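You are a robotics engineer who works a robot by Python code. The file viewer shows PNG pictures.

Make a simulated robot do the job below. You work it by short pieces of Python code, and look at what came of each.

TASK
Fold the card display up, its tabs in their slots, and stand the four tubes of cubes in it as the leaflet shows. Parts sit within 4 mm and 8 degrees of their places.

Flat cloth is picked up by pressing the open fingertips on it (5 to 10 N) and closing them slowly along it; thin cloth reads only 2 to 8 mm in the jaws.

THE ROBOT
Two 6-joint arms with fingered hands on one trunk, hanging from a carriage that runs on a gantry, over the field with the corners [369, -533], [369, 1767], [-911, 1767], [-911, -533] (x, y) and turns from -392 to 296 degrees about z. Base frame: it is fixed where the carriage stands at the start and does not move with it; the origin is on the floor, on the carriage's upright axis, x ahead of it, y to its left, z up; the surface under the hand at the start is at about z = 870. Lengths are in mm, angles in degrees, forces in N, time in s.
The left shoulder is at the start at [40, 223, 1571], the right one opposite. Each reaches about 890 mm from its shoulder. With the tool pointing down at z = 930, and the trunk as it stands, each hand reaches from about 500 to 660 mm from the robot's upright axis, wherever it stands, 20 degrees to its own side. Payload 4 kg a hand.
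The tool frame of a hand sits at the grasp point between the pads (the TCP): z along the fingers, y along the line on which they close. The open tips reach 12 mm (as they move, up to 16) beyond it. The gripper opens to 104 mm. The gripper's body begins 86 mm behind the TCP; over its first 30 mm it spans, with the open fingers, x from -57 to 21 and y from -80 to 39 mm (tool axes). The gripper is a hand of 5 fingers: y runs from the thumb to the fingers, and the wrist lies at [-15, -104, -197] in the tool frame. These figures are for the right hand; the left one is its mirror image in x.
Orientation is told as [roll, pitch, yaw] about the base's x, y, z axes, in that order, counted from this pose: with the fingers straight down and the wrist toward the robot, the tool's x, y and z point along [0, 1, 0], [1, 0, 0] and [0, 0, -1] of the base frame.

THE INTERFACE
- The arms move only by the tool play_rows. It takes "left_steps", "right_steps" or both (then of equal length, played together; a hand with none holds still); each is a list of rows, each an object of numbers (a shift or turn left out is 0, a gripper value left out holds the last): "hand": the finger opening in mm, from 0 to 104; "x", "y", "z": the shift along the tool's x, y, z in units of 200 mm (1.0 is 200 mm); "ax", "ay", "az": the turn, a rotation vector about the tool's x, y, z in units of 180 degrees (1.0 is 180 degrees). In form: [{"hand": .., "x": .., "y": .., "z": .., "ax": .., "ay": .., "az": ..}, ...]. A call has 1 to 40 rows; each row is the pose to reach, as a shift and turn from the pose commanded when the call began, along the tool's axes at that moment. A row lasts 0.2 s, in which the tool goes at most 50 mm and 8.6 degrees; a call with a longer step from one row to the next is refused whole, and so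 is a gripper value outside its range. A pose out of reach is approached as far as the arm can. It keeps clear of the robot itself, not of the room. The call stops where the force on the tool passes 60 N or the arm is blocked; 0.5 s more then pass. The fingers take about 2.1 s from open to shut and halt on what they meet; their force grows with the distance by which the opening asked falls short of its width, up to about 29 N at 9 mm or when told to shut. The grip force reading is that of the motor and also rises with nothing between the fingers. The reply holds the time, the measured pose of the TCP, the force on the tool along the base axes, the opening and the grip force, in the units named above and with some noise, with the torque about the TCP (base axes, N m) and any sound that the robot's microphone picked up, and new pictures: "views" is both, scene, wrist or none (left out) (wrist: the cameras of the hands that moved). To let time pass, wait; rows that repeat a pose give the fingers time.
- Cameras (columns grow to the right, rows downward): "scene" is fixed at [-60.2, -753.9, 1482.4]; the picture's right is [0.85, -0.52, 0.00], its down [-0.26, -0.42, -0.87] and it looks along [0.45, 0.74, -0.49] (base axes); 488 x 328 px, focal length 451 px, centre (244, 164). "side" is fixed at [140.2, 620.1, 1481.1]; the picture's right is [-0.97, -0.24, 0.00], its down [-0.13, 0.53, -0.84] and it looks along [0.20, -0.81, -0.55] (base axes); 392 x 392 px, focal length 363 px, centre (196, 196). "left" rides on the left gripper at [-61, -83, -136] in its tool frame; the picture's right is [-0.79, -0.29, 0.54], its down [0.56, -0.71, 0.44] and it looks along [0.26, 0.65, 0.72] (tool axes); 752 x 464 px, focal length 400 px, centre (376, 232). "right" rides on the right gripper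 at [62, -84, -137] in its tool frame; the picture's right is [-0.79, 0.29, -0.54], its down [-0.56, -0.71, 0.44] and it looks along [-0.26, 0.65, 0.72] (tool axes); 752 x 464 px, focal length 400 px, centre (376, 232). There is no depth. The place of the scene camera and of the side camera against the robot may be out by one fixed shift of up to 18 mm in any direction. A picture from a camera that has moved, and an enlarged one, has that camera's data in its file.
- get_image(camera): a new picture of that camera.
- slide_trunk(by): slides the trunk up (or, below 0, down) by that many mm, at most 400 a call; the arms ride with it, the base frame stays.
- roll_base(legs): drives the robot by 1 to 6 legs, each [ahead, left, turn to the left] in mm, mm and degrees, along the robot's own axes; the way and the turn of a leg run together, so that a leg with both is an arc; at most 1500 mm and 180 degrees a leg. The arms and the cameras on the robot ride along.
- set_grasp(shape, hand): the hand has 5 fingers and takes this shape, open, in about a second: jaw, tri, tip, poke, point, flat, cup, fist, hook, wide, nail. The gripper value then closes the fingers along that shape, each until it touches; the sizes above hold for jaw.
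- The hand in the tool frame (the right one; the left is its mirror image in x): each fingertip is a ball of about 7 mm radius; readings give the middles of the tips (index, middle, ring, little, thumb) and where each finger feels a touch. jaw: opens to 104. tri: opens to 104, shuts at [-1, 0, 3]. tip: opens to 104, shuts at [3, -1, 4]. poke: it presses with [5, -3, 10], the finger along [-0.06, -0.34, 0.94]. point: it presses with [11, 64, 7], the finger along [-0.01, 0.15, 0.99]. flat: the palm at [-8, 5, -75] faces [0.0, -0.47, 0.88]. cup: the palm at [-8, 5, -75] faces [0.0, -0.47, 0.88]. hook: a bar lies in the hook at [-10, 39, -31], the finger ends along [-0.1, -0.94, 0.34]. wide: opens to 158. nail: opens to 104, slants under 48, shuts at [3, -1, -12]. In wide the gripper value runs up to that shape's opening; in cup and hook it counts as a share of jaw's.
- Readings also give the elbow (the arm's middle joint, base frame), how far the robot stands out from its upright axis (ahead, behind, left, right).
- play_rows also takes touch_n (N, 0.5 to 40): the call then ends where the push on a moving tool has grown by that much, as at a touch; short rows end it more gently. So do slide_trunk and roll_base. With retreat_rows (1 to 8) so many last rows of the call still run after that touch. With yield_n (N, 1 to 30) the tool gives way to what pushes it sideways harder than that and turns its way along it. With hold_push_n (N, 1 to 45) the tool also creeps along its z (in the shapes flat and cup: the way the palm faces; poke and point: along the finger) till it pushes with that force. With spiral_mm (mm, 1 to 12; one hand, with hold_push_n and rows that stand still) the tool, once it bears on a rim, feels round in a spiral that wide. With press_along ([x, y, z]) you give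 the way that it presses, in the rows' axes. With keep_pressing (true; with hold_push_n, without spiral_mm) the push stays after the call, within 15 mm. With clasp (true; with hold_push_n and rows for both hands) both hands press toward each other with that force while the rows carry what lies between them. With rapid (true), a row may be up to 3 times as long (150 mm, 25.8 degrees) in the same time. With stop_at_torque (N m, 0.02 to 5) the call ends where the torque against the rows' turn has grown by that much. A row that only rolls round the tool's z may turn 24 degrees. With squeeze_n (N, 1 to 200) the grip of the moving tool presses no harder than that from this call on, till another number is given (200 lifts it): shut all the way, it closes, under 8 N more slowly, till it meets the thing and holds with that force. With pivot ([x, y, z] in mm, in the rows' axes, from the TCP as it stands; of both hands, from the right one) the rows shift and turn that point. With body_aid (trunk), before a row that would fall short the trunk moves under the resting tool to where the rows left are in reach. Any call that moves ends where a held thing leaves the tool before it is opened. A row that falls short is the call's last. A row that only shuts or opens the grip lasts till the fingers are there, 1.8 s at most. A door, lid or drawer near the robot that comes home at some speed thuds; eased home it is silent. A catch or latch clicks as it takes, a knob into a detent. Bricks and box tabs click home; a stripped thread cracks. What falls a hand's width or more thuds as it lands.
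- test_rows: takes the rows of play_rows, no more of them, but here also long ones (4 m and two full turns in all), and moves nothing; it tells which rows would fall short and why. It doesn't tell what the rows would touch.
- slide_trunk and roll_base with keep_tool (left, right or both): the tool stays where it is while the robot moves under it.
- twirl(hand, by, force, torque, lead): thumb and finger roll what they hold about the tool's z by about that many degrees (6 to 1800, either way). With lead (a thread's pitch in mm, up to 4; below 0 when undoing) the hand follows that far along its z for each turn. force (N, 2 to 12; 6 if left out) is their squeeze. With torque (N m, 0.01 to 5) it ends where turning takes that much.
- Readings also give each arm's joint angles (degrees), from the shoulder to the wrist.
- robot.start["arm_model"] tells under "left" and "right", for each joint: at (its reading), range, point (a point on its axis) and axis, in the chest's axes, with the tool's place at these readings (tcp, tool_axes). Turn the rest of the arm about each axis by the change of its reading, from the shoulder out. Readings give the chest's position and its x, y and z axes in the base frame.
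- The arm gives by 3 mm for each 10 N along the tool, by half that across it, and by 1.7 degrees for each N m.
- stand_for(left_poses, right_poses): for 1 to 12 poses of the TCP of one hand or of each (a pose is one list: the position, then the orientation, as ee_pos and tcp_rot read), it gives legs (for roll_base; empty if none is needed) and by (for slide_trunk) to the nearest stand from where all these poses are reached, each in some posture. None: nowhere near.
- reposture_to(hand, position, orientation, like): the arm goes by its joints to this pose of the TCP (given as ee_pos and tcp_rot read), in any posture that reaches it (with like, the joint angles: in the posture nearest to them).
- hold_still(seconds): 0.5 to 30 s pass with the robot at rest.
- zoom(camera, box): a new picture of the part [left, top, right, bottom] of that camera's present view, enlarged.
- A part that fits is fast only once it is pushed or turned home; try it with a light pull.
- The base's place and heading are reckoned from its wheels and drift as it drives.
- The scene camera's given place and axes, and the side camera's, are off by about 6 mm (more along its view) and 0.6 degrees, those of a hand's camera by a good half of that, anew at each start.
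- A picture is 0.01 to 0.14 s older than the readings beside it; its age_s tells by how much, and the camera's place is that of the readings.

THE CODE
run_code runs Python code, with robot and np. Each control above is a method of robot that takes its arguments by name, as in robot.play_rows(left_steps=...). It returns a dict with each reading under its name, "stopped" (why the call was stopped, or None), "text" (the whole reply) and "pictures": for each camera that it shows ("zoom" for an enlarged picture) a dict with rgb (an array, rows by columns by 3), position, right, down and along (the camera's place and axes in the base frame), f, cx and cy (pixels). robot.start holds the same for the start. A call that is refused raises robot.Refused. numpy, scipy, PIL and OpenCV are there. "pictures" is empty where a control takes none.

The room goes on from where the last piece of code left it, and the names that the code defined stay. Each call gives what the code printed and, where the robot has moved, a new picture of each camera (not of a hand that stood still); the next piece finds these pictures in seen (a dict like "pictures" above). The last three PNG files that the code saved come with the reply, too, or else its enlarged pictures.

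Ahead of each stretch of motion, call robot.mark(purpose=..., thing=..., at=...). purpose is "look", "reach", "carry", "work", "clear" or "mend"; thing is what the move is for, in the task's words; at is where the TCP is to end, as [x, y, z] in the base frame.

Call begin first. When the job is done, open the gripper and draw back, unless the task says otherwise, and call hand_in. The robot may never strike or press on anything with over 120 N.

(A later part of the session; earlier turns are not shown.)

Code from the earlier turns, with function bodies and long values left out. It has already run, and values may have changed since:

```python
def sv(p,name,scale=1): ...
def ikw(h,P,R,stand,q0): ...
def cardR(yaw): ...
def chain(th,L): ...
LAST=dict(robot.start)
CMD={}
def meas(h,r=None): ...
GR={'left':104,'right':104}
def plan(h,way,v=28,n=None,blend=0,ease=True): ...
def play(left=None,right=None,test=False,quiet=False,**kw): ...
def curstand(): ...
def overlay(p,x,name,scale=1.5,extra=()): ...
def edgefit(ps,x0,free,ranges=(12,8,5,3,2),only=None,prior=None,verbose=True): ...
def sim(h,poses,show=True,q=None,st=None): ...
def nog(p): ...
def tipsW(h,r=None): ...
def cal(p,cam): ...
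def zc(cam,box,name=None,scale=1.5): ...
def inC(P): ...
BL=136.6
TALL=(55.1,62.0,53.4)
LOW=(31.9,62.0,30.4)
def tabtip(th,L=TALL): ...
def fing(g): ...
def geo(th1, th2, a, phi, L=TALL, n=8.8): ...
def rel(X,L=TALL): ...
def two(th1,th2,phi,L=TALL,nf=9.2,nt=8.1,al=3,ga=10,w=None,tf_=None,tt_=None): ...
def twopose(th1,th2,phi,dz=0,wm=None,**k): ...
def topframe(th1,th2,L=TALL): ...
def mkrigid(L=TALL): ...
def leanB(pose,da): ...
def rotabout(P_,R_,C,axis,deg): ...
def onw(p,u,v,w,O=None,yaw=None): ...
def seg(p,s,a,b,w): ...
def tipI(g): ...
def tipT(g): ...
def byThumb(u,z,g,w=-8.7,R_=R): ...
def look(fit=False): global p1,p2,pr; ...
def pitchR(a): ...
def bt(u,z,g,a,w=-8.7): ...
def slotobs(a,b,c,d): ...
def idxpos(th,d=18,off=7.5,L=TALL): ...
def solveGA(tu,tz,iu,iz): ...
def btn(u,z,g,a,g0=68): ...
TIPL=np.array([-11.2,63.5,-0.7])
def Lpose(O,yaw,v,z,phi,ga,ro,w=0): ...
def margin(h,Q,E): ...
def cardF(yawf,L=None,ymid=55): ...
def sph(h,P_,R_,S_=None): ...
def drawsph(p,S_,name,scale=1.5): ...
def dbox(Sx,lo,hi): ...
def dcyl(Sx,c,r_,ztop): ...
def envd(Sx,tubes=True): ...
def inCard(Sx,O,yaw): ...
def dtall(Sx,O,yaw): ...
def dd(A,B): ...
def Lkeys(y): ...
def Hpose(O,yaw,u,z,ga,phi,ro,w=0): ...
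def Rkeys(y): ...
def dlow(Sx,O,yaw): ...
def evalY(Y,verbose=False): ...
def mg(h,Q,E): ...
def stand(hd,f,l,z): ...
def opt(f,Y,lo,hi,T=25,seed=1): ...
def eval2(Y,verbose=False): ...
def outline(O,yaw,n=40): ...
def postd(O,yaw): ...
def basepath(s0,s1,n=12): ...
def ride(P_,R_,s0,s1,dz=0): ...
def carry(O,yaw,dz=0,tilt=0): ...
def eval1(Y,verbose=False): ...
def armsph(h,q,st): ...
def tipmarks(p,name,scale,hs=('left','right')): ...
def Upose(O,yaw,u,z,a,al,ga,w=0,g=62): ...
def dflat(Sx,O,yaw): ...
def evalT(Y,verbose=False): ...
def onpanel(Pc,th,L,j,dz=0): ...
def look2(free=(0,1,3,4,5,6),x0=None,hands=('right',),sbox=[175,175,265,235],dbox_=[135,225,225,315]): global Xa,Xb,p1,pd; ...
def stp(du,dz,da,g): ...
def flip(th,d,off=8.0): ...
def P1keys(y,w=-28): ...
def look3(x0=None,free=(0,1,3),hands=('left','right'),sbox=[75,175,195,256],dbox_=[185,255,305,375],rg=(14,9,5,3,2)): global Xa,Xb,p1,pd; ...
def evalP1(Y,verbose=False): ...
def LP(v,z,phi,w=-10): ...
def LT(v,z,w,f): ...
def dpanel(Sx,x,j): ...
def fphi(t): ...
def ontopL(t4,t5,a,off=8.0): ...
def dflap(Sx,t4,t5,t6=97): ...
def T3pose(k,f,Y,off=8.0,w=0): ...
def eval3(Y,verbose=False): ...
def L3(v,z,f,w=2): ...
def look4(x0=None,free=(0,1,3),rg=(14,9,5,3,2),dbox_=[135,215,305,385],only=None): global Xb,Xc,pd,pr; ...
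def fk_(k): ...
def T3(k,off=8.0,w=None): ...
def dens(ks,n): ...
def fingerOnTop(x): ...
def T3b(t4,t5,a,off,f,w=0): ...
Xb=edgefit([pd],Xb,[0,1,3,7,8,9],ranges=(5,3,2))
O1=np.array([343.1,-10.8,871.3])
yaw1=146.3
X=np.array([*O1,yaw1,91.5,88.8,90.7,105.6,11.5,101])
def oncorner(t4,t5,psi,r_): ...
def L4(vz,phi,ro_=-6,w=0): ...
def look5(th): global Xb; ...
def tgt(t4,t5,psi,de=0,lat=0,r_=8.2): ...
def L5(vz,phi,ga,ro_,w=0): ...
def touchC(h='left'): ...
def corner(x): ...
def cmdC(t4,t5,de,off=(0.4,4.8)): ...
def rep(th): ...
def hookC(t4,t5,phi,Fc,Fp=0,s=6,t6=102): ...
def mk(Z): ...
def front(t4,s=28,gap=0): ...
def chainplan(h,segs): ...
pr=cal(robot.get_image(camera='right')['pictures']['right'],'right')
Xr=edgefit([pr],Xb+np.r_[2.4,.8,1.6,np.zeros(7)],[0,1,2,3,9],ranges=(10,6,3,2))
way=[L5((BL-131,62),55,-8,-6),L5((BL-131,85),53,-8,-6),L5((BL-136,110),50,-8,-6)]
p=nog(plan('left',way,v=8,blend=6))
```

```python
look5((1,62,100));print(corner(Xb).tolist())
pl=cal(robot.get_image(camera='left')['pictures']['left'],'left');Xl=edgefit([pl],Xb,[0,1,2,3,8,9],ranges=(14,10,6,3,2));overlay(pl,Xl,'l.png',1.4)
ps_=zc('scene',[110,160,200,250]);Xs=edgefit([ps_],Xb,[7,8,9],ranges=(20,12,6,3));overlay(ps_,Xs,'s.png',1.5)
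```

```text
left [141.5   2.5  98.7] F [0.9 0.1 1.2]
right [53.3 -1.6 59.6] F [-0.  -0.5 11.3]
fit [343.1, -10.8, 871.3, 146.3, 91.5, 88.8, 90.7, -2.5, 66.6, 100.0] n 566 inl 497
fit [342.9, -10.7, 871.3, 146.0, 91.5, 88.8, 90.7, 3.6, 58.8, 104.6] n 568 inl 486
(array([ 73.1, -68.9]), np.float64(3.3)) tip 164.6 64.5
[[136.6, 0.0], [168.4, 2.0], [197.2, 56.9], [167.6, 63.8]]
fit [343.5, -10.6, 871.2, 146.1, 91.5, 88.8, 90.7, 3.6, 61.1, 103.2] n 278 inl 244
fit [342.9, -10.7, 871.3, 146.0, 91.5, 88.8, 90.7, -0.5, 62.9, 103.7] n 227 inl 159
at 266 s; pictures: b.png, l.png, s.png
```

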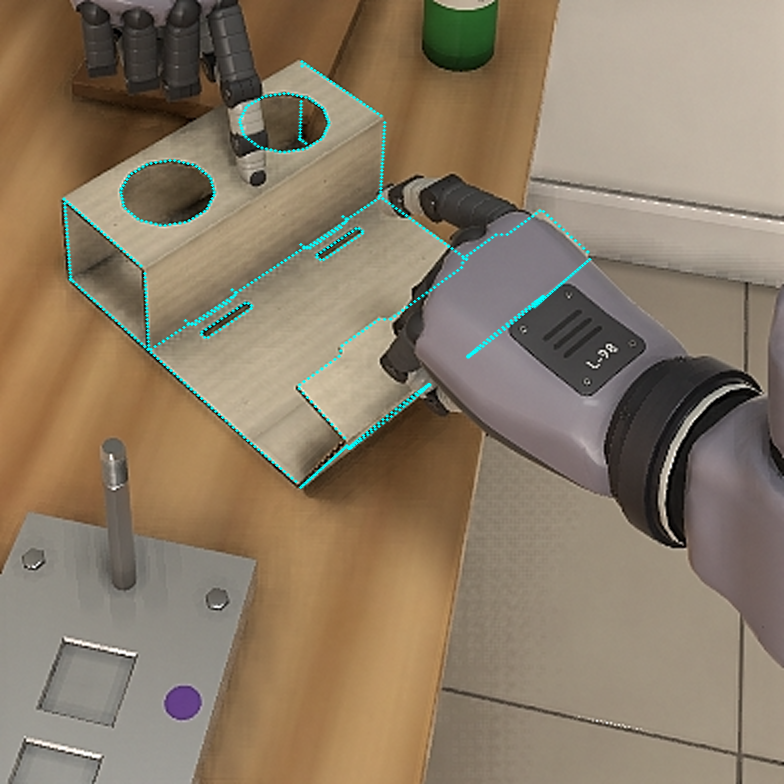

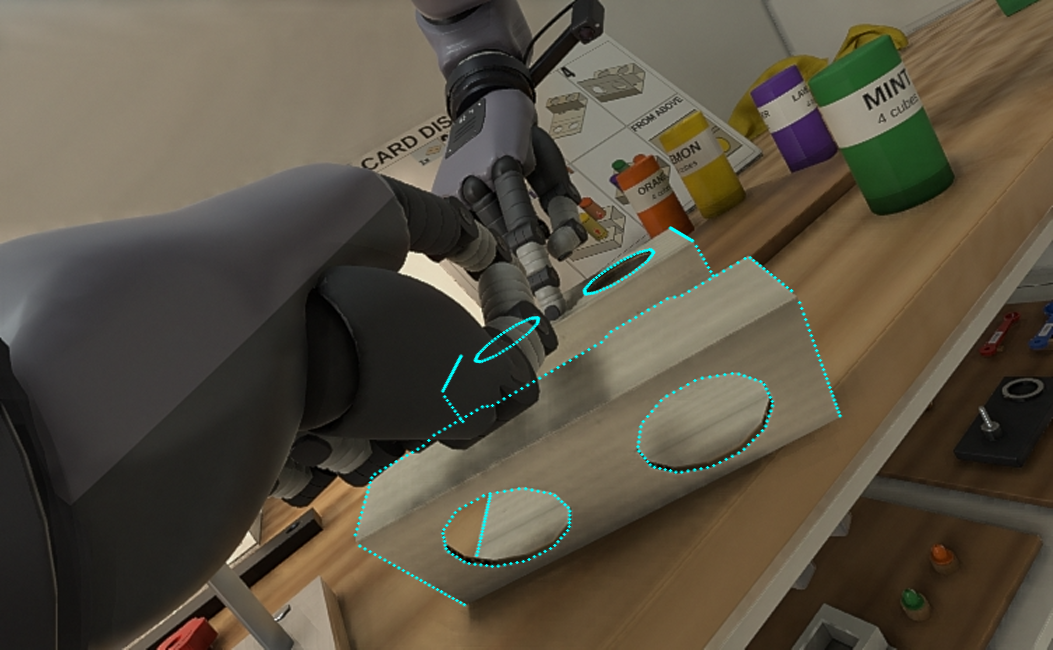

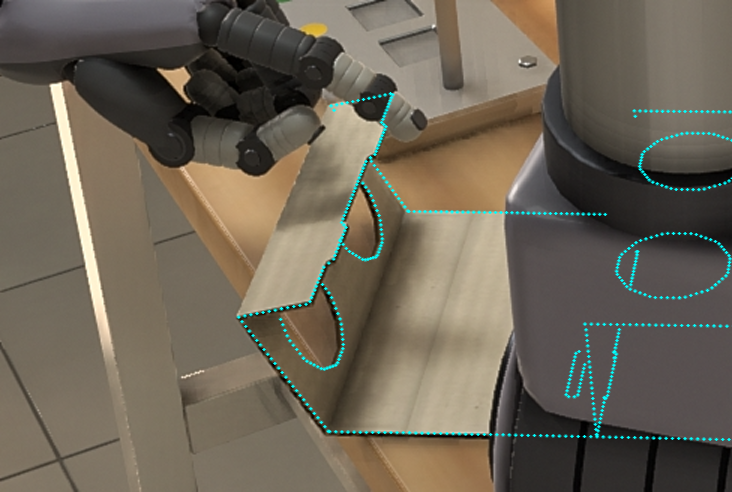

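```python
app=[((BL-175,96),47,-6),((BL-207,76),44,-4),((BL-216,48),42,-3),((BL-206,25),41,-2)]
Z=[(0,63,22,12,40),(0,70,22,7.5,40),(4,78,22,7.2,40),(20,78,21,7.2,40),(35,78,20.5,7.2,41),(50,78,20,7,42),(70,77,18.5,6.6,44),(88,76,17,6.3,46)]
wayA=[L5(q,ph,ga,-6,3) for q,ph,ga in app]+[L5(ontopL(*Z[0][:4]),40,-2,-6,3)]
wayB=[L5(ontopL(*z[:4]),z[4],-2-4*z[0]/88,-6,3-2*z[0]/88) for z in Z[1:]]
pA=plan('left',wayA,v=16,blend=8);p=nog(chainplan('left',[(wayA,dict(v=16,blend=8)),(wayB,dict(v=7,blend=3))]));print(len(pA),len(p))
Q=sim('left',p,show=False);print(Q.min(0).round(),Q.max(0).round())
for k,(x,q) in enumerate(zip(p,Q)):
    S=sph('left',x[0],x[1]);d=dflap(S,0,63,104);A_=np.r_[S,armsph('left',q[:6],curstand())];e=envd(A_)
    print(k,inC(x[0]+x[1]@TIPL).round(1),'flap',d.min().round(1),d.argmin(),{k:(round(float(v.min())),int(v.argmin())) for k,v in e.items() if v.min()<40})
```

```text
12 25
[  -9.    3.   66.   80.  -83. -110.    0.    0.] [ -1.  16. 101. 104. -78. -80.   0.   6.]
0 [145.6   3.1  98.8] flap 21.7 20 {}
1 [155.8   3.   97.9] flap 23.8 20 {}
2 [171.9   3.   95.9] flap 25.5 0 {}
3 [185.7   3.   89.2] flap 22.2 0 {}
4 [198.8   3.   81.2] flap 17.2 0 {}
5 [208.5   3.   70.7] flap 11.4 0 {}
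6 [213.2   3.   56.8] flap 8.9 0 {}
7 [213.7   3.   43.1] flap 12.8 0 {'table': (33, 9)}
8 [207.9   3.   29.7] flap 13.7 0 {'table': (21, 9)}
9 [198.5   3.   20.2] flap 9.7 0 {'table': (10, 9)}
10 [191.5   3.   15.7] flap 5.5 0 {'table': (3, 9)}
11 [189.2   3.   14.2] flap 4.1 0 {'table': (1, 9)}
12 [187.8   3.   15. ] flap 2.5 0 {'table': (0, 9)}
13 [184.2   3.   17.5] flap -1.8 0 {'table': (-3, 9)}
14 [179.3   2.9  22.3] flap -7.0 0 {'table': (-2, 9)}
15 [174.8   2.7  27.8] flap -6.7 1 {'table': (2, 8)}
16 [170.2   2.5  33. ] flap -7.7 1 {'table': (7, 8)}
17 [164.7   2.3  37.5] flap -7.8 2 {'table': (10, 20)}
18 [158.5   2.1  41.1] flap -5.7 2 {'table': (11, 20)}
19 [151.9   1.9  43.8] flap -5.2 19 {'table': (13, 20)}
20 [144.4   1.7  45. ] flap -6.4 19 {'table': (15, 20)}
21 [136.7   1.4  45.4] flap -5.3 2 {'table': (17, 20)}
22 [129.1   1.2  44. ] flap -11.0 7 {'table': (17, 20)}
23 [124.6   1.1  42.9] flap -11.0 8 {'table': (16, 20)}
24 [123.1   1.   42.6] flap -11.0 8 {'table': (16, 20)}
at 266 s; pictures: none, as the robot has not moved
```

```python
res=[]
for phi in (40,45,50):
  for ga in (-20,-10,0,10):
    for ro in (-30,-20,-6,10,20):
        m=[];q=Q[12,:6]
        for z in ((0,63,24,10),(0,70,24,7.5),(4,78,24,7.2),(20,78,23,7.2),(35,78,22,7.2)):
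            P_,R_,_=L5(ontopL(*z),phi,ga,ro,6);q,e=ikw('left',P_,R_,curstand(),q);S=sph('left',P_,R_)
            m.append((envd(np.r_[S,armsph('left',q,curstand())])['table'].min(),dflap(S[1:],z[0],z[1],104).min(),q[1],q[4],e))
        m=np.array(m);res.append((phi,ga,ro,m[:,0].min(),m[:,1].min(),m[:,2].min(),m[:,3].min(),m[:,4].max()))
res=np.array(res);print(res[np.argsort(-res[:,3])[:20]].round(1))
```

```text
[[ 50.   10.   20.   11.3   6.6   6.8 -79.4   0.1]
 [ 50.   10.   10.   11.3   6.7   7.1 -72.9   0.1]
 [ 45.   10.   20.   11.3   8.1   7.7 -80.6   0.1]
 [ 50.   10.   -6.   11.2   6.6   6.2 -62.5   0.2]
 [ 50.  -10.  -30.   11.2   6.6   6.1 -68.    0.1]
 [ 50.   10.  -30.   11.2   6.1   0.1 -48.7   0.1]
 [ 50.    0.  -30.   11.2   6.5   3.9 -58.    0.2]
 [ 50.   10.  -20.   11.2   6.4   3.4 -53.9   0.2]
 [ 50.    0.  -20.   11.2   6.8   6.  -63.8   0.1]
 [ 45.   10.   -6.   11.2   8.1   7.3 -64.6   0.2]
 [ 45.    0.  -30.   11.2   8.    5.6 -58.7   0.2]
 [ 45.   10.  -30.   11.2   7.5   2.5 -48.7   0.1]
 [ 45.   10.  -20.   11.2   7.8   5.2 -55.3   0.2]
 [ 45.    0.  -20.   11.2   8.2   7.1 -65.7   0.1]
 [ 40.   10.  -30.   11.1   8.9   4.1 -52.2   0.1]
 [ 40.    0.  -30.   11.1   9.4   6.6 -61.9   0.2]
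 [ 40.   10.  -20.   11.1   9.2   6.2 -59.1   0.2]
 [ 45.   10.   10.   11.1   8.2   8.  -74.8   0.2]
 [ 40.   10.   -6.   10.9   9.4   7.9 -68.3   0.2]
 [ 50.    0.   -6.   10.8   6.9   7.2 -73.2   0.1]]
at 266 s; pictures: none, as the robot has not moved
```

```python
app=[((BL-175,97),50,-5),((BL-209,78),49,-1),((BL-218,48),48,2),((BL-206,26),48,4)]
Z=[(0,63,23,12),(0,70,23,7.5),(4,78,23,7.2),(20,78,22,7.2),(35,78,21,7.2),(50,78,20,7),(70,77,18.5,6.6),(88,76,17,6.3)]
wayA=[L5(q,ph,ga,-6,4) for q,ph,ga in app]+[L5(ontopL(*Z[0]),48,5,-6,5)]
wayB=[L5(ontopL(*z),48,5-9*z[0]/88,-6,5-4*z[0]/88) for z in Z[1:]]
pA=plan('left',wayA,v=17,blend=8);p=nog(chainplan('left',[(wayA,dict(v=17,blend=8)),(wayB,dict(v=7,blend=3))]));print(len(pA),len(p))
Q=sim('left',p,show=False);print(Q.min(0).round(),Q.max(0).round())
tm=[];fm=[]
for k,(x,q) in enumerate(zip(p,Q)):
    S=sph('left',x[0],x[1]);A_=np.r_[S,armsph('left',q[:6],curstand())];tm.append(envd(A_)['table'].min());fm.append(dflap(S,0,63,104).min())
print(np.round(tm),np.round(fm[:len(pA)]))
assert min(tm)>7 and min(fm[:len(pA)-2])>4
robot.mark(purpose='mend',thing='low step of the card display',at=p[-1][0].tolist())
LAST.pop('left_touch',None)
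r=play(left=p+[p[-1]]*2)
rep((85,77,104))
```

```text
11 25
[ -13.    2.   84.   80.  -82. -100.    0.    0.] [ -5.  17. 101.  98. -68. -80.   0.   5.]
[79. 78. 77. 75. 70. 61. 45. 29. 17. 11.  9. 10. 13. 12. 14. 17. 20. 20. 20. 20. 21. 21. 19. 19. 18.] [22. 26. 26. 23. 18. 12. 13. 14. 10.  6.  4.]
left off target [ 3.6  3.4 -0.2] 0.4
t 272.1 stopped: None
  left [209.0, 92.6, 870.2] [-5.2, -42.1, -29.7] F [-2.0, 0.1, 1.4] M [-0.05, -0.08, -0.02] w 0.1 gf 0.1 q [-4.4, 2.2, 0.0, 84.5, 83.3, -77.3, -94.0]
  | left_mean force: [-1.34, 0.8, 1.07]
  | left_touch: [[-10.6, 61.9, 4.5], -, -, -, -]
  | right_mean force: [0.24, 0.13, 10.04]
  | right_still pressing with: 10
  | right_touch: [[13.1, 64.9, 5.5], -, -, -, -]
  | left joints allow a turn about the tool's z of: [80.0, -60.0]
  | robot x, y, heading: [-18.7, -186.5, 44.6]
  | chest position: [-18.7, -188.1, 1433.5]
left [122.   -2.7  43.8] F [1.7 1.  1.4]
right [52.8 -3.2 61. ] F [-0.4 -0.1 10.3]
fit [343.1, -10.8, 871.3, 146.3, 91.5, 88.8, 90.7, 85.4, 95.9, 104.0] n 383 inl 317
fit [343.1, -10.5, 871.3, 146.3, 91.5, 88.8, 90.7, 85.8, 96.0, 102.0] n 380 inl 314
(array([16.8, 12.5]), np.float64(-2.5)) tip 85.0 -2.5
touch [-10.6, 61.9, 4.5] tip [-12.3, 64.4, -1.2]
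 in card [120.   -4.1  37.8]
[[136.6, 0.0], [139.0, 31.8], [77.0, 29.9], [84.2, 0.4]] cmd [123.1   1.   42.6]
meanF card [1.6 0.1 1.1] M4,M5 [np.float64(0.11), np.float64(0.063)]
at 272 s; pictures: scene, left, side, b.png
```

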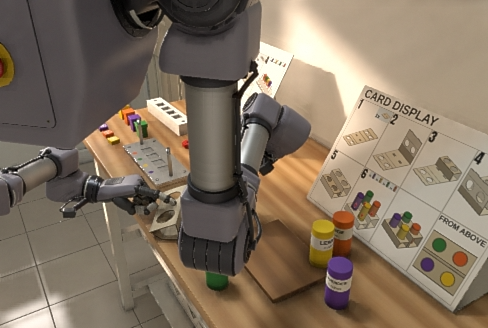

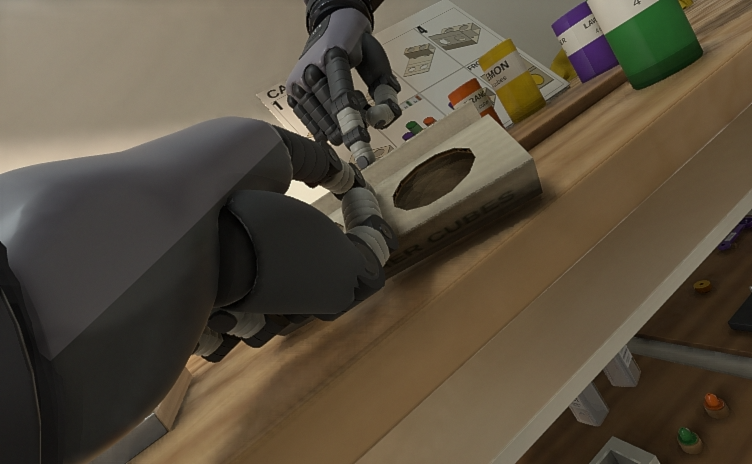

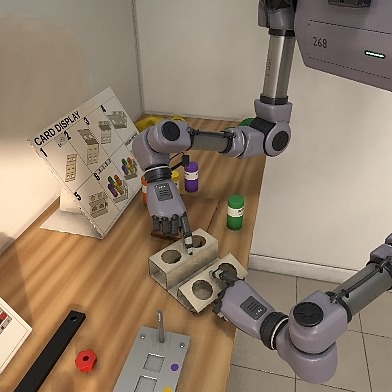

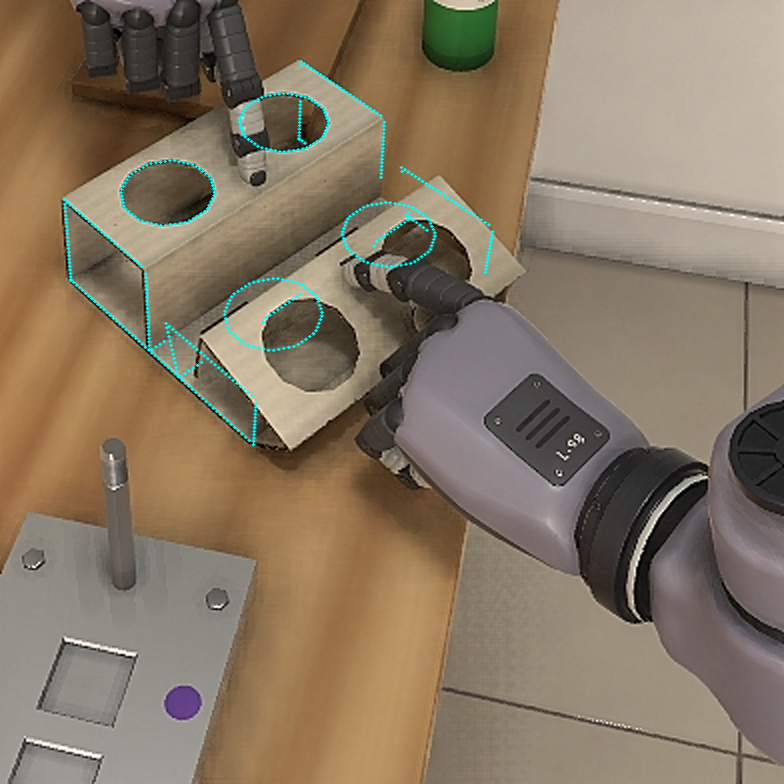

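```python
rep((40,125,102))
ps_=zc('scene',[110,160,200,250]);Xs=edgefit([ps_],Xb,[7,8,9],ranges=(12,6,3));overlay(ps_,Xs,'s.png',1.5)
t=inC(meas('left')[0]+meas('left')[1]@np.array(LAST['left_touch'][0]));F=cardR(yaw1).T@np.array(LAST['left_mean force']);c=corner(Xb)
print([round((F[0]*(t[2]-c[i,1])+F[2]*(c[i,0]-t[0]))/1000,3) for i in (0,1)])
```

```text
left [122.   -2.7  43.8] F [1.7 1.  1.4]
right [52.8 -3.2 61. ] F [-0.4 -0.1 10.3]
fit [343.1, -10.8, 871.3, 146.3, 91.5, 88.8, 90.7, 37.5, 121.2, 102.0] n 521 inl 471
fit [342.9, -10.3, 871.3, 146.2, 91.5, 88.8, 90.7, 37.9, 120.1, 93.5] n 514 inl 469
(array([46.3,  7.4]), np.float64(-2.2)) tip 93.7 11.1
touch [-10.6, 61.9, 4.5] tip [-12.3, 64.4, -1.2]
 in card [120.   -4.1  37.8]
[[136.6, 0.0], [161.8, 19.6], [104.3, 42.8], [94.6, 13.9]] cmd [123.1   1.   42.6]
meanF card [1.6 0.1 1.1] M4,M5 [np.float64(0.101), np.float64(0.098)]
fit [342.9, -10.3, 871.3, 146.2, 91.5, 88.8, 90.7, 37.2, 121.3, 108.6] n 248 inl 196
[np.float64(0.077), np.float64(0.073)]
at 272 s; pictures: b.png, s.png
```

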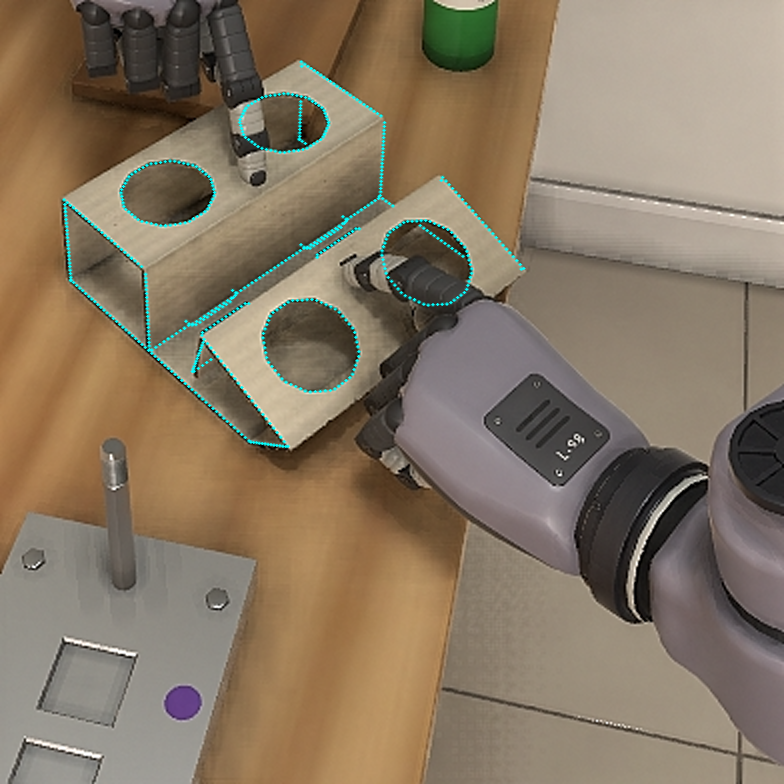

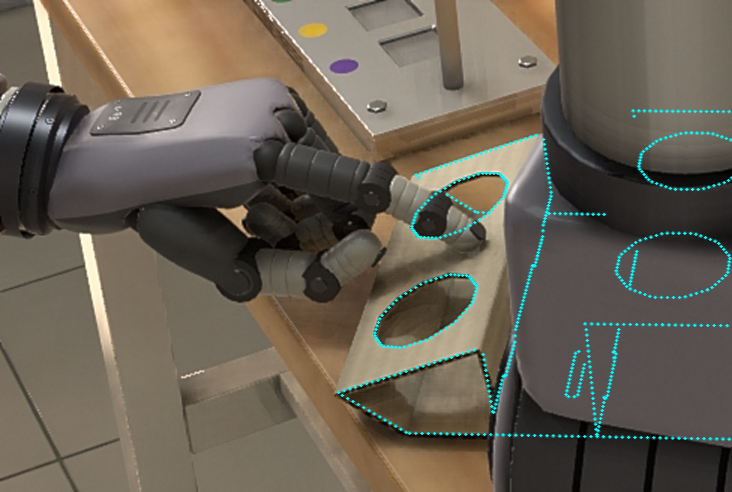

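```python
AOFF=np.array([1.1,-.8])
def LC(u,z,phi,ga,w=5,ro=-6): return L5(np.array([BL-u,z])-AOFF,phi,ga,ro,w)
wayA=[LC(146,51,50,-1,3),LC(169,43,52,2,4),LC(179,27,54,4),LC(174,16.5,55,5)]
wayB=[LC(169,16.5,55,5),LC(164,20,55,4),LC(156.5,22.7,55,2),LC(149.5,25,55,0),LC(139,27,55,-3)]
pA=plan('left',wayA,v=13,blend=8);p=nog(chainplan('left',[(wayA,dict(v=13,blend=8)),(wayB,dict(v=5.5,blend=3))]));print(len(pA),len(p))
Q=sim('left',p,show=False);print(Q.min(0).round(),Q.max(0).round())
tm=[];fm=[]
for k,(x,q) in enumerate(zip(p,Q)):
    S=sph('left',x[0]+cardR(yaw1)@[-1.1,-4.8,-.8],x[1]);A_=np.r_[S,armsph('left',q[:6],curstand())];e=envd(A_)['table'];tm.append((round(e.min()),e.argmin()));fm.append(dflap(S,37.5,63,104).min())
print(np.array(tm).T,np.round(fm[:len(pA)]))
```

```text
9 20
[-14.   3.  86.  76. -77. -93.   0.   0.] [ -5.   9.  95.  84. -67. -89.   0.   3.]
[[19 22 26 27 27 26 18 12 10  9  9 10 10  9  8  8  9 10 10 10]
 [20 20 20 20 20  8  8  8  8  8  8  8 20 20 20 20 20 20 20 20]] [-9. -2. -8. -5. -1.  6.  8.  5.  5.]
at 272 s; pictures: none, as the robot has not moved
```

```python
robot.mark(purpose='reach',thing='low step of the card display',at=pA[-1][0].tolist())
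LAST.pop('left_touch',None)
p=nog(pA);r=play(left=p+[p[-1]])
look5((37.5,66,104));print(corner(Xb).tolist())
ps_=zc('scene',[110,160,200,250]);Xs=edgefit([ps_],Xb,[7,8,9],ranges=(12,6,3));overlay(ps_,Xs,'s.png',1.5)
```

```text
left off target [ 3.   0.9 -1.4] 0.4
t 274.6 stopped: None
  left [153.9, 112.2, 849.7] [-4.3, -35.1, -21.2] F [-0.7, 0.9, -0.7] M [-0.02, -0.03, 0.03] w 0.1 gf 0.0 q [-13.0, 7.2, 0.0, 92.7, 82.0, -67.2, -90.3]
  | right_still pressing with: 10
  | right_touch: [[13.5, 65.4, 4.3], -, -, -, -]
  | left joints allow a turn about the tool's z of: [90.0, -60.0]
  | robot x, y, heading: [-18.7, -186.5, 44.6]
  | chest position: [-18.7, -188.1, 1433.5]
left [173.2   2.3  15.1] F [ 1.1 -0.4 -0.7]
right [53.  -3.2 61. ] F [-0.5 -0.3  9.9]
fit [343.1, -10.8, 871.3, 146.3, 91.5, 88.8, 90.7, 38.4, 66.4, 104.0] n 583 inl 550
fit [343.0, -10.5, 871.3, 146.2, 91.5, 88.8, 90.7, 37.6, 67.4, 101.6] n 567 inl 538
(array([-7. ,  9.5]), np.float64(2.8)) tip 116.0 64.4
[[136.6, 0.0], [161.9, 19.4], [145.8, 79.3], [118.7, 65.7]]
fit [343.0, -10.5, 871.3, 146.2, 91.5, 88.8, 90.7, 36.0, 68.0, 99.9] n 187 inl 144
at 275 s; pictures: scene, left, side, b.png, s.png
```

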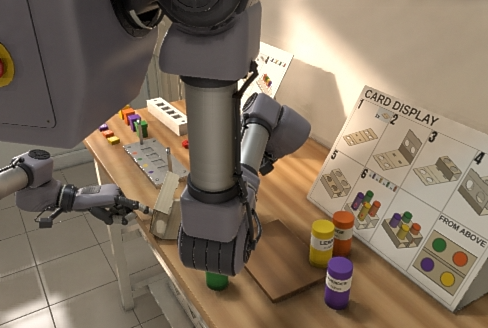

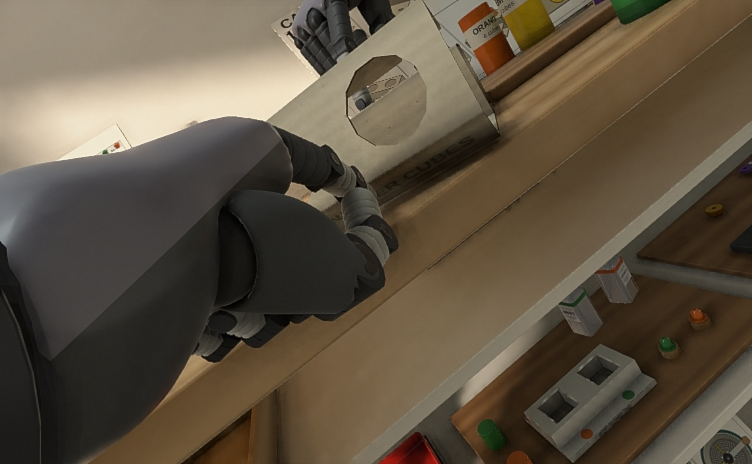

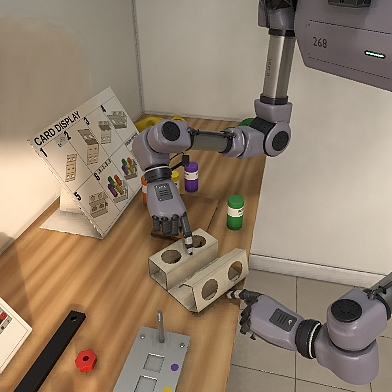

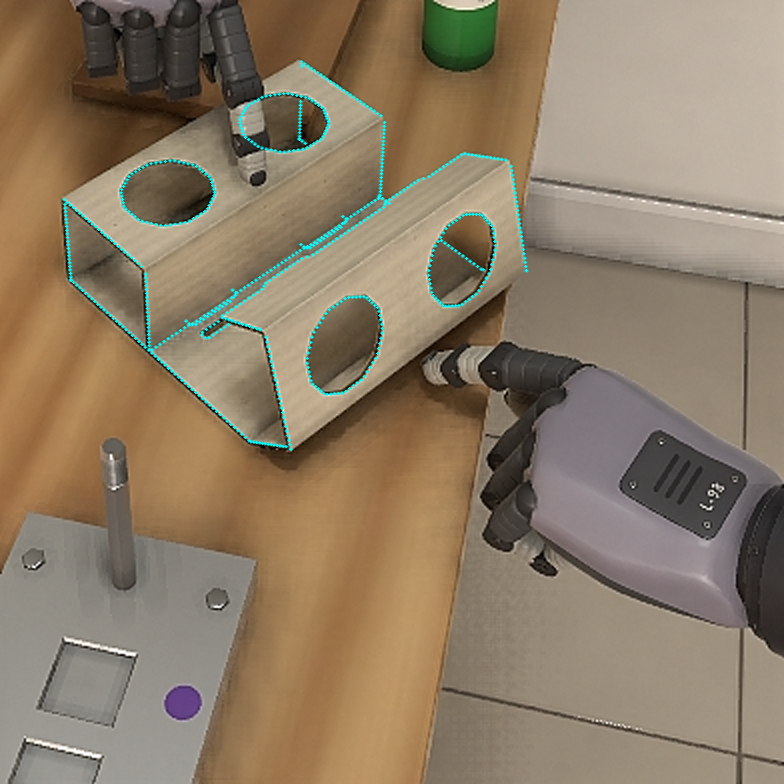

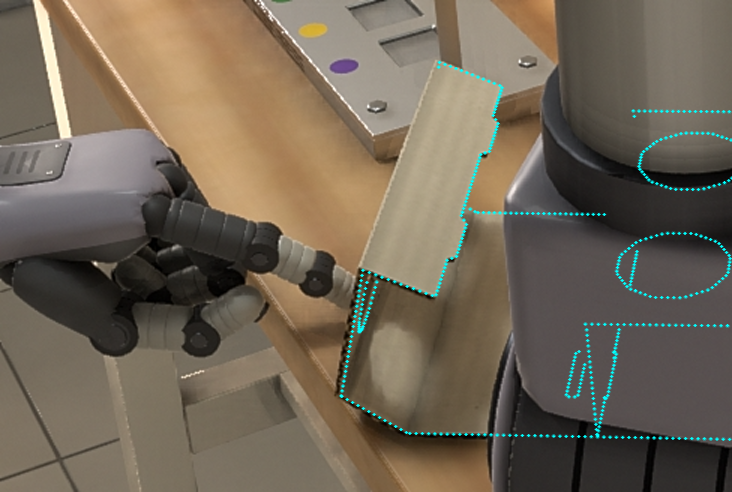

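```python
AOFF=np.array([1.5,-1.3])
wayB=[LC(169,16.5,55,5,4),LC(164,20,55,4,4),LC(156.5,22.7,55,2,3.5),LC(149.5,25,55,0,3),LC(138.5,27,55,-3,3)]
p=nog(plan('left',wayB,v=4.5,blend=3));print(len(p))
robot.mark(purpose='work',thing='low step of the card display',at=p[-1][0].tolist())
LAST.pop('left_touch',None)
r=play(left=p+[p[-1]]*2,touch_n=14)
rep((96,67,101))
```

```text
13
left off target [ 1.   2.1 -0. ] 0.4
t 278.1 stopped: None
  left [186.7, 101.3, 862.1] [-4.1, -35.2, -29.3] F [-5.1, 3.5, -2.6] M [-0.05, -0.06, -0.01] w 96.2 gf 0.0 q [-7.1, 2.8, 0.0, 89.9, 76.1, -75.8, -89.6]
  | left_mean force: [-5.22, 4.09, -2.1]
  | left_touch: [[-9.0, 67.8, 5.3], -, -, -, -]
  | right_mean force: [3.13, -1.26, 9.76]
  | right_still pressing with: 10
  | right_touch: [[13.5, 65.4, 4.7], -, -, -, -]
  | left joints allow a turn about the tool's z of: [70.0, -60.0]
  | robot x, y, heading: [-18.7, -186.5, 44.6]
  | chest position: [-19.0, -187.9, 1433.5]
left [140.4   0.5  27.1] F [ 6.2 -0.1 -2.6]
right [51.7 -3.4 62.8] F [-3.8 -1.2  9.6]
fit [343.1, -10.8, 871.3, 146.3, 91.5, 88.8, 90.7, 99.3, 61.0, 101.0] n 483 inl 367
fit [345.4, -12.2, 871.3, 146.0, 91.5, 88.8, 90.7, 93.9, 65.6, 102.2] n 476 inl 445
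(array([-9.7, -1.4]), np.float64(1.2)) tip 71.6 20.5
touch [-9.0, 67.8, 5.3] tip [-10.9, 62.8, 0.6]
 in card [133.7  -1.6  26.1]
[[136.6, 0.0], [134.4, 31.8], [76.4, 53.5], [72.0, 23.4]] cmd [140.    3.   28.3]
meanF card [ 6.6 -0.5 -2.1] M4,M5 [np.float64(0.227), np.float64(0.022)]
at 278 s; pictures: scene, right, left, side, b.png
```

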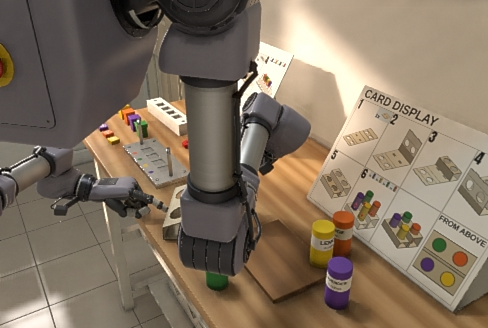

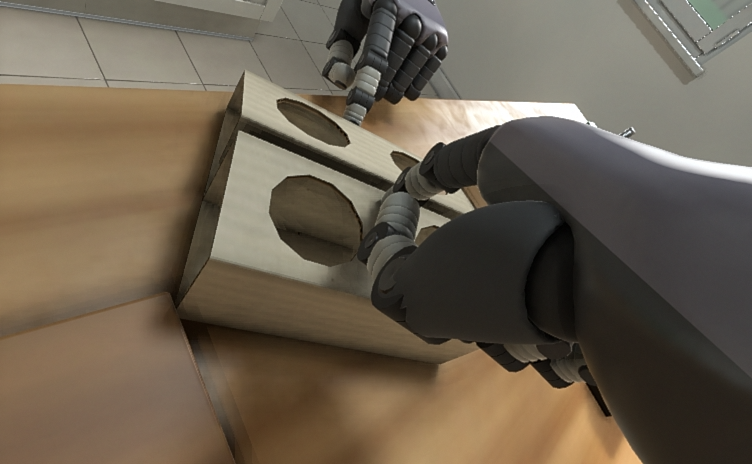

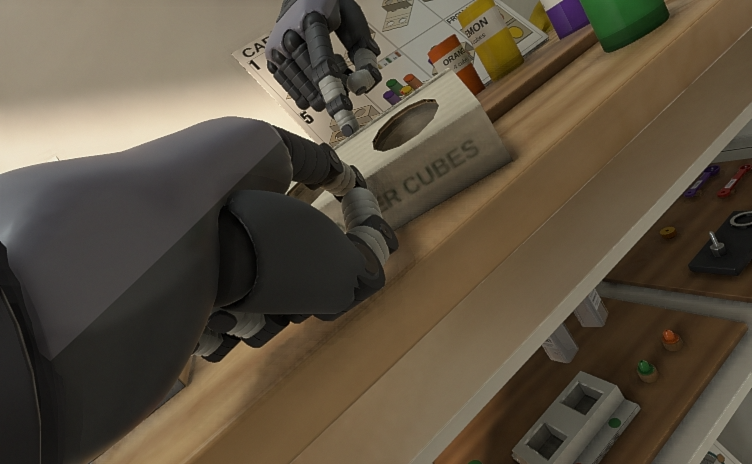

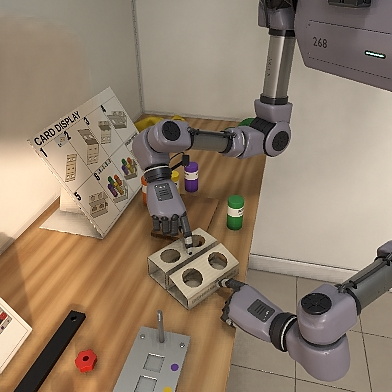

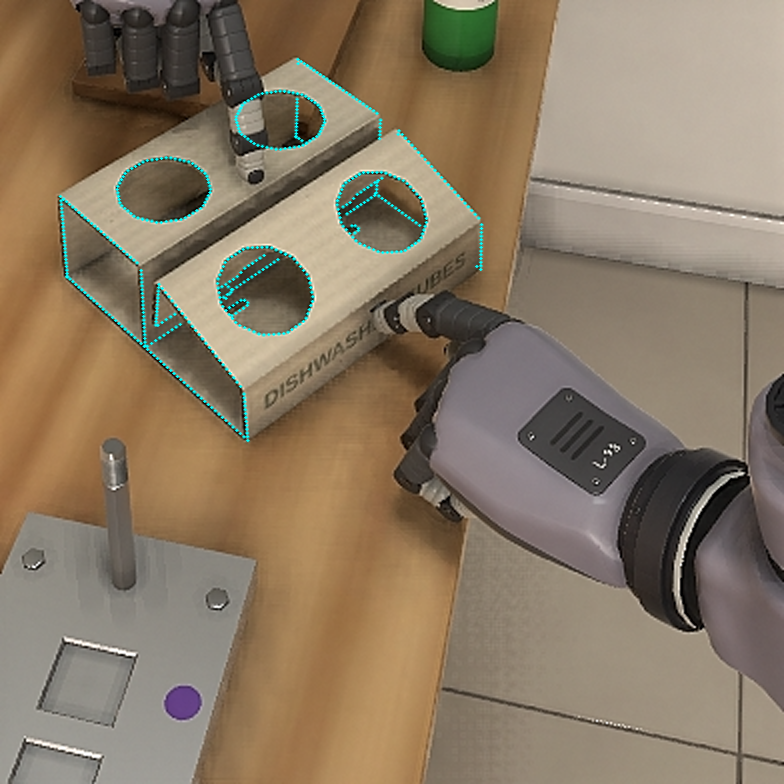

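```python
pd=zc('side',[135,215,305,385]);Xf=edgefit([pd],Xb,[0,1,3,4,5,6,7,8,9],ranges=(5,3,2));print(corner(Xf).tolist(),chain(Xf[4:7],TALL)[0].round(1).tolist())
pe=zc('side',[143,252,203,312]);Xe=edgefit([pe],Xf,[0,1,4,5,6,7,8,9],ranges=(8,5,3));overlay(pe,Xe,'b.png',2);sv(pe,'e.png',2)
pr=zc('right',[120,50,400,400]);Xr=edgefit([pr],Xf+np.r_[2.4,.8,1.6,np.zeros(7)],[0,1,2,3,4,5],ranges=(16,10,6,3,2));overlay(pr,Xr,'r.png',1.6)
```

```text
fit [345.7, -12.4, 871.3, 146.0, 91.9, 88.6, 90.5, 93.1, 66.5, 102.0] n 471 inl 443
[[136.6, 0.0], [134.9, 31.9], [76.8, 53.5], [72.3, 23.4]] [[0.0, 0.0], [1.8, 55.1], [63.8, 54.6], [62.9, 1.2]]
fit [345.6, -12.2, 871.3, 146.0, 91.7, 89.0, 89.9, 93.5, 66.0, 102.5] n 256 inl 229
fit [348.2, -10.9, 872.1, 146.1, 91.0, 88.4, 90.5, 93.1, 66.5, 102.0] n 317 inl 284
at 278 s; pictures: b.png, e.png, r.png
```

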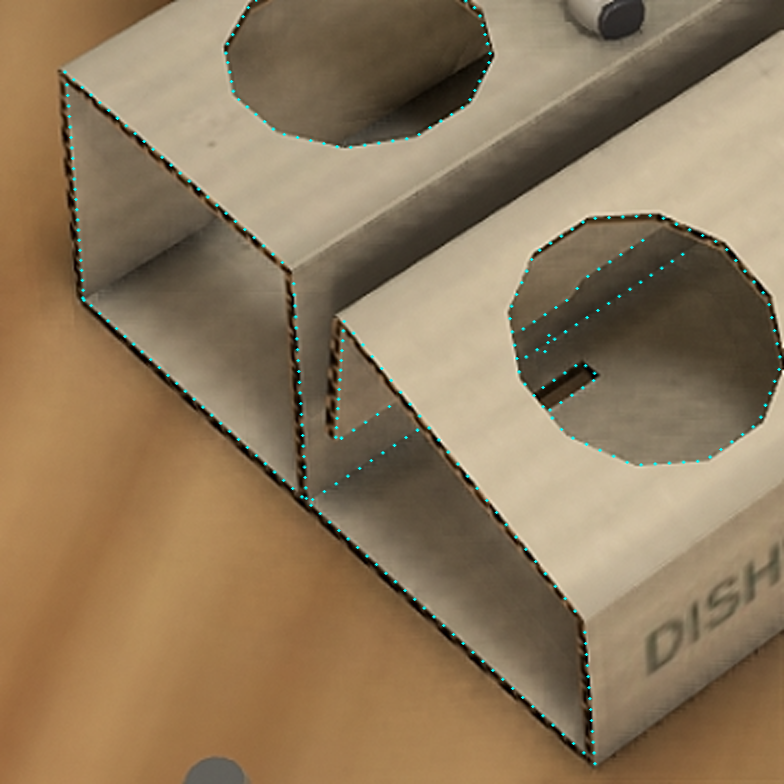

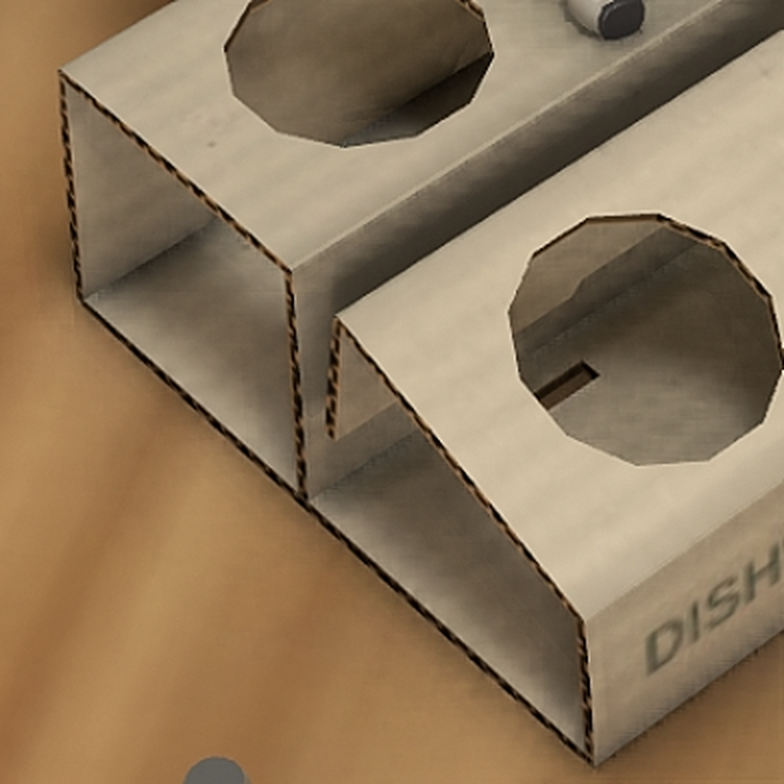

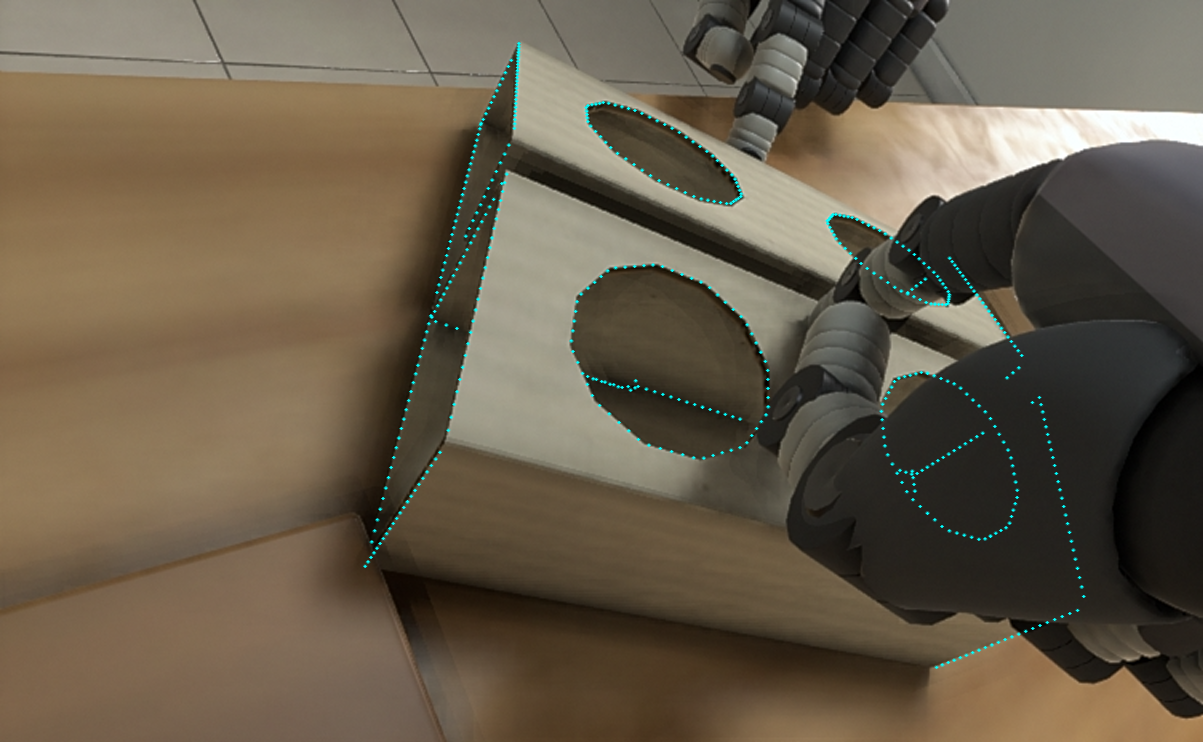

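```python
Oold,yold=O1.copy(),yaw1
O1=np.array([345.6,-12.3,871.3]);yaw1=146.0;X[:2]=O1[:2];X[3]=yaw1;X[4:7]=(91.8,88.8,90.3)
def rel(h,du,dw,dz,R=None):
    P_,R_=CMD[h];return (P_+cardR(yaw1)@np.array([du,dw,dz],float),R_ if R is None else R,GR[h])
way=[rel('left',-.6,0,-2.2),rel('left',-4.2,0,-3.6)]
p=nog(plan('left',way,n=5,ease=False))
robot.mark(purpose='work',thing='low step of the card display',at=p[-1][0].tolist())
LAST.pop('left_touch',None)
r=play(left=p+[p[-1]]*2)
def look6(th,box=[143,252,203,312]):
    global Xb,pd,pe
    for h in ('left','right'): print(h,inC(tipsW(h)[0]).round(1),'F',(cardR(yaw1).T@np.array(LAST.get(h+'_mean force',LAST[h+'_ft_force']))).round(1))
    x=X.copy();x[7:10]=th;pd=zc('side',[135,215,305,385]);pe=zc('side',box)
    x=edgefit([pd],x,[0,1,3,7,8],ranges=(12,8,5,3),verbose=False);x=edgefit([pd],x,[0,1,3,4,5,7,8,9],ranges=(3,2))
    Xb=edgefit([pe],x,[0,1,4,5,6,7,8,9],ranges=(8,5,3));overlay(pd,x,'b.png',2);overlay(pe,Xb,'e.png',2)
    tt=tabtip(Xb[7:10],LOW);print(fingerOnTop(Xb),'tab',round(BL-tt[0],1),round(tt[1],1),corner(Xb).tolist())
look6((99,66,102))
```

```text
left off target [ 0.5  2.2 -0.1] 0.5
t 280.0 stopped: None
  left [189.7, 99.1, 858.4] [-4.1, -35.3, -29.4] F [-7.2, 3.7, 0.2] M [-0.14, -0.25, -0.03] w 0.0 gf 0.1 q [-6.6, 2.2, 0.0, 88.8, 76.0, -75.9, -90.3]
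  | left_mean force: [-5.67, 4.06, -0.43]
  | left_touch: [[-9.1, 70.7, 4.0], -, -, -, -]
  | right_mean force: [3.52, -2.44, 8.93]
  | right_still pressing with: 10
  | right_touch: [[13.2, 64.9, 4.4], -, -, -, -]
  | left joints allow a turn about the tool's z of: [80.0, -50.0]
  | robot x, y, heading: [-18.8, -186.5, 44.6]
  | chest position: [-19.1, -187.9, 1433.5]
left [139.9   3.6  25.9] F [ 7.  -0.2 -0.4]
right [56.2 -2.6 60.4] F [-4.3  0.1  8.9]
fit [345.5, -12.3, 871.3, 146.0, 91.6, 89.0, 90.3, 105.6, 66.3, 101.9] n 492 inl 453
fit [345.6, -12.2, 871.3, 146.0, 91.8, 88.8, 90.2, 105.3, 66.6, 102.1] n 270 inl 238
(array([-12.3,  -3.2]), np.float64(3.7)) tab 69.1 6.2 [[136.6, 0.0], [128.2, 30.8], [66.8, 39.5], [68.9, 9.2]]
at 280 s; pictures: scene, right, left, side, b.png, e.png
```

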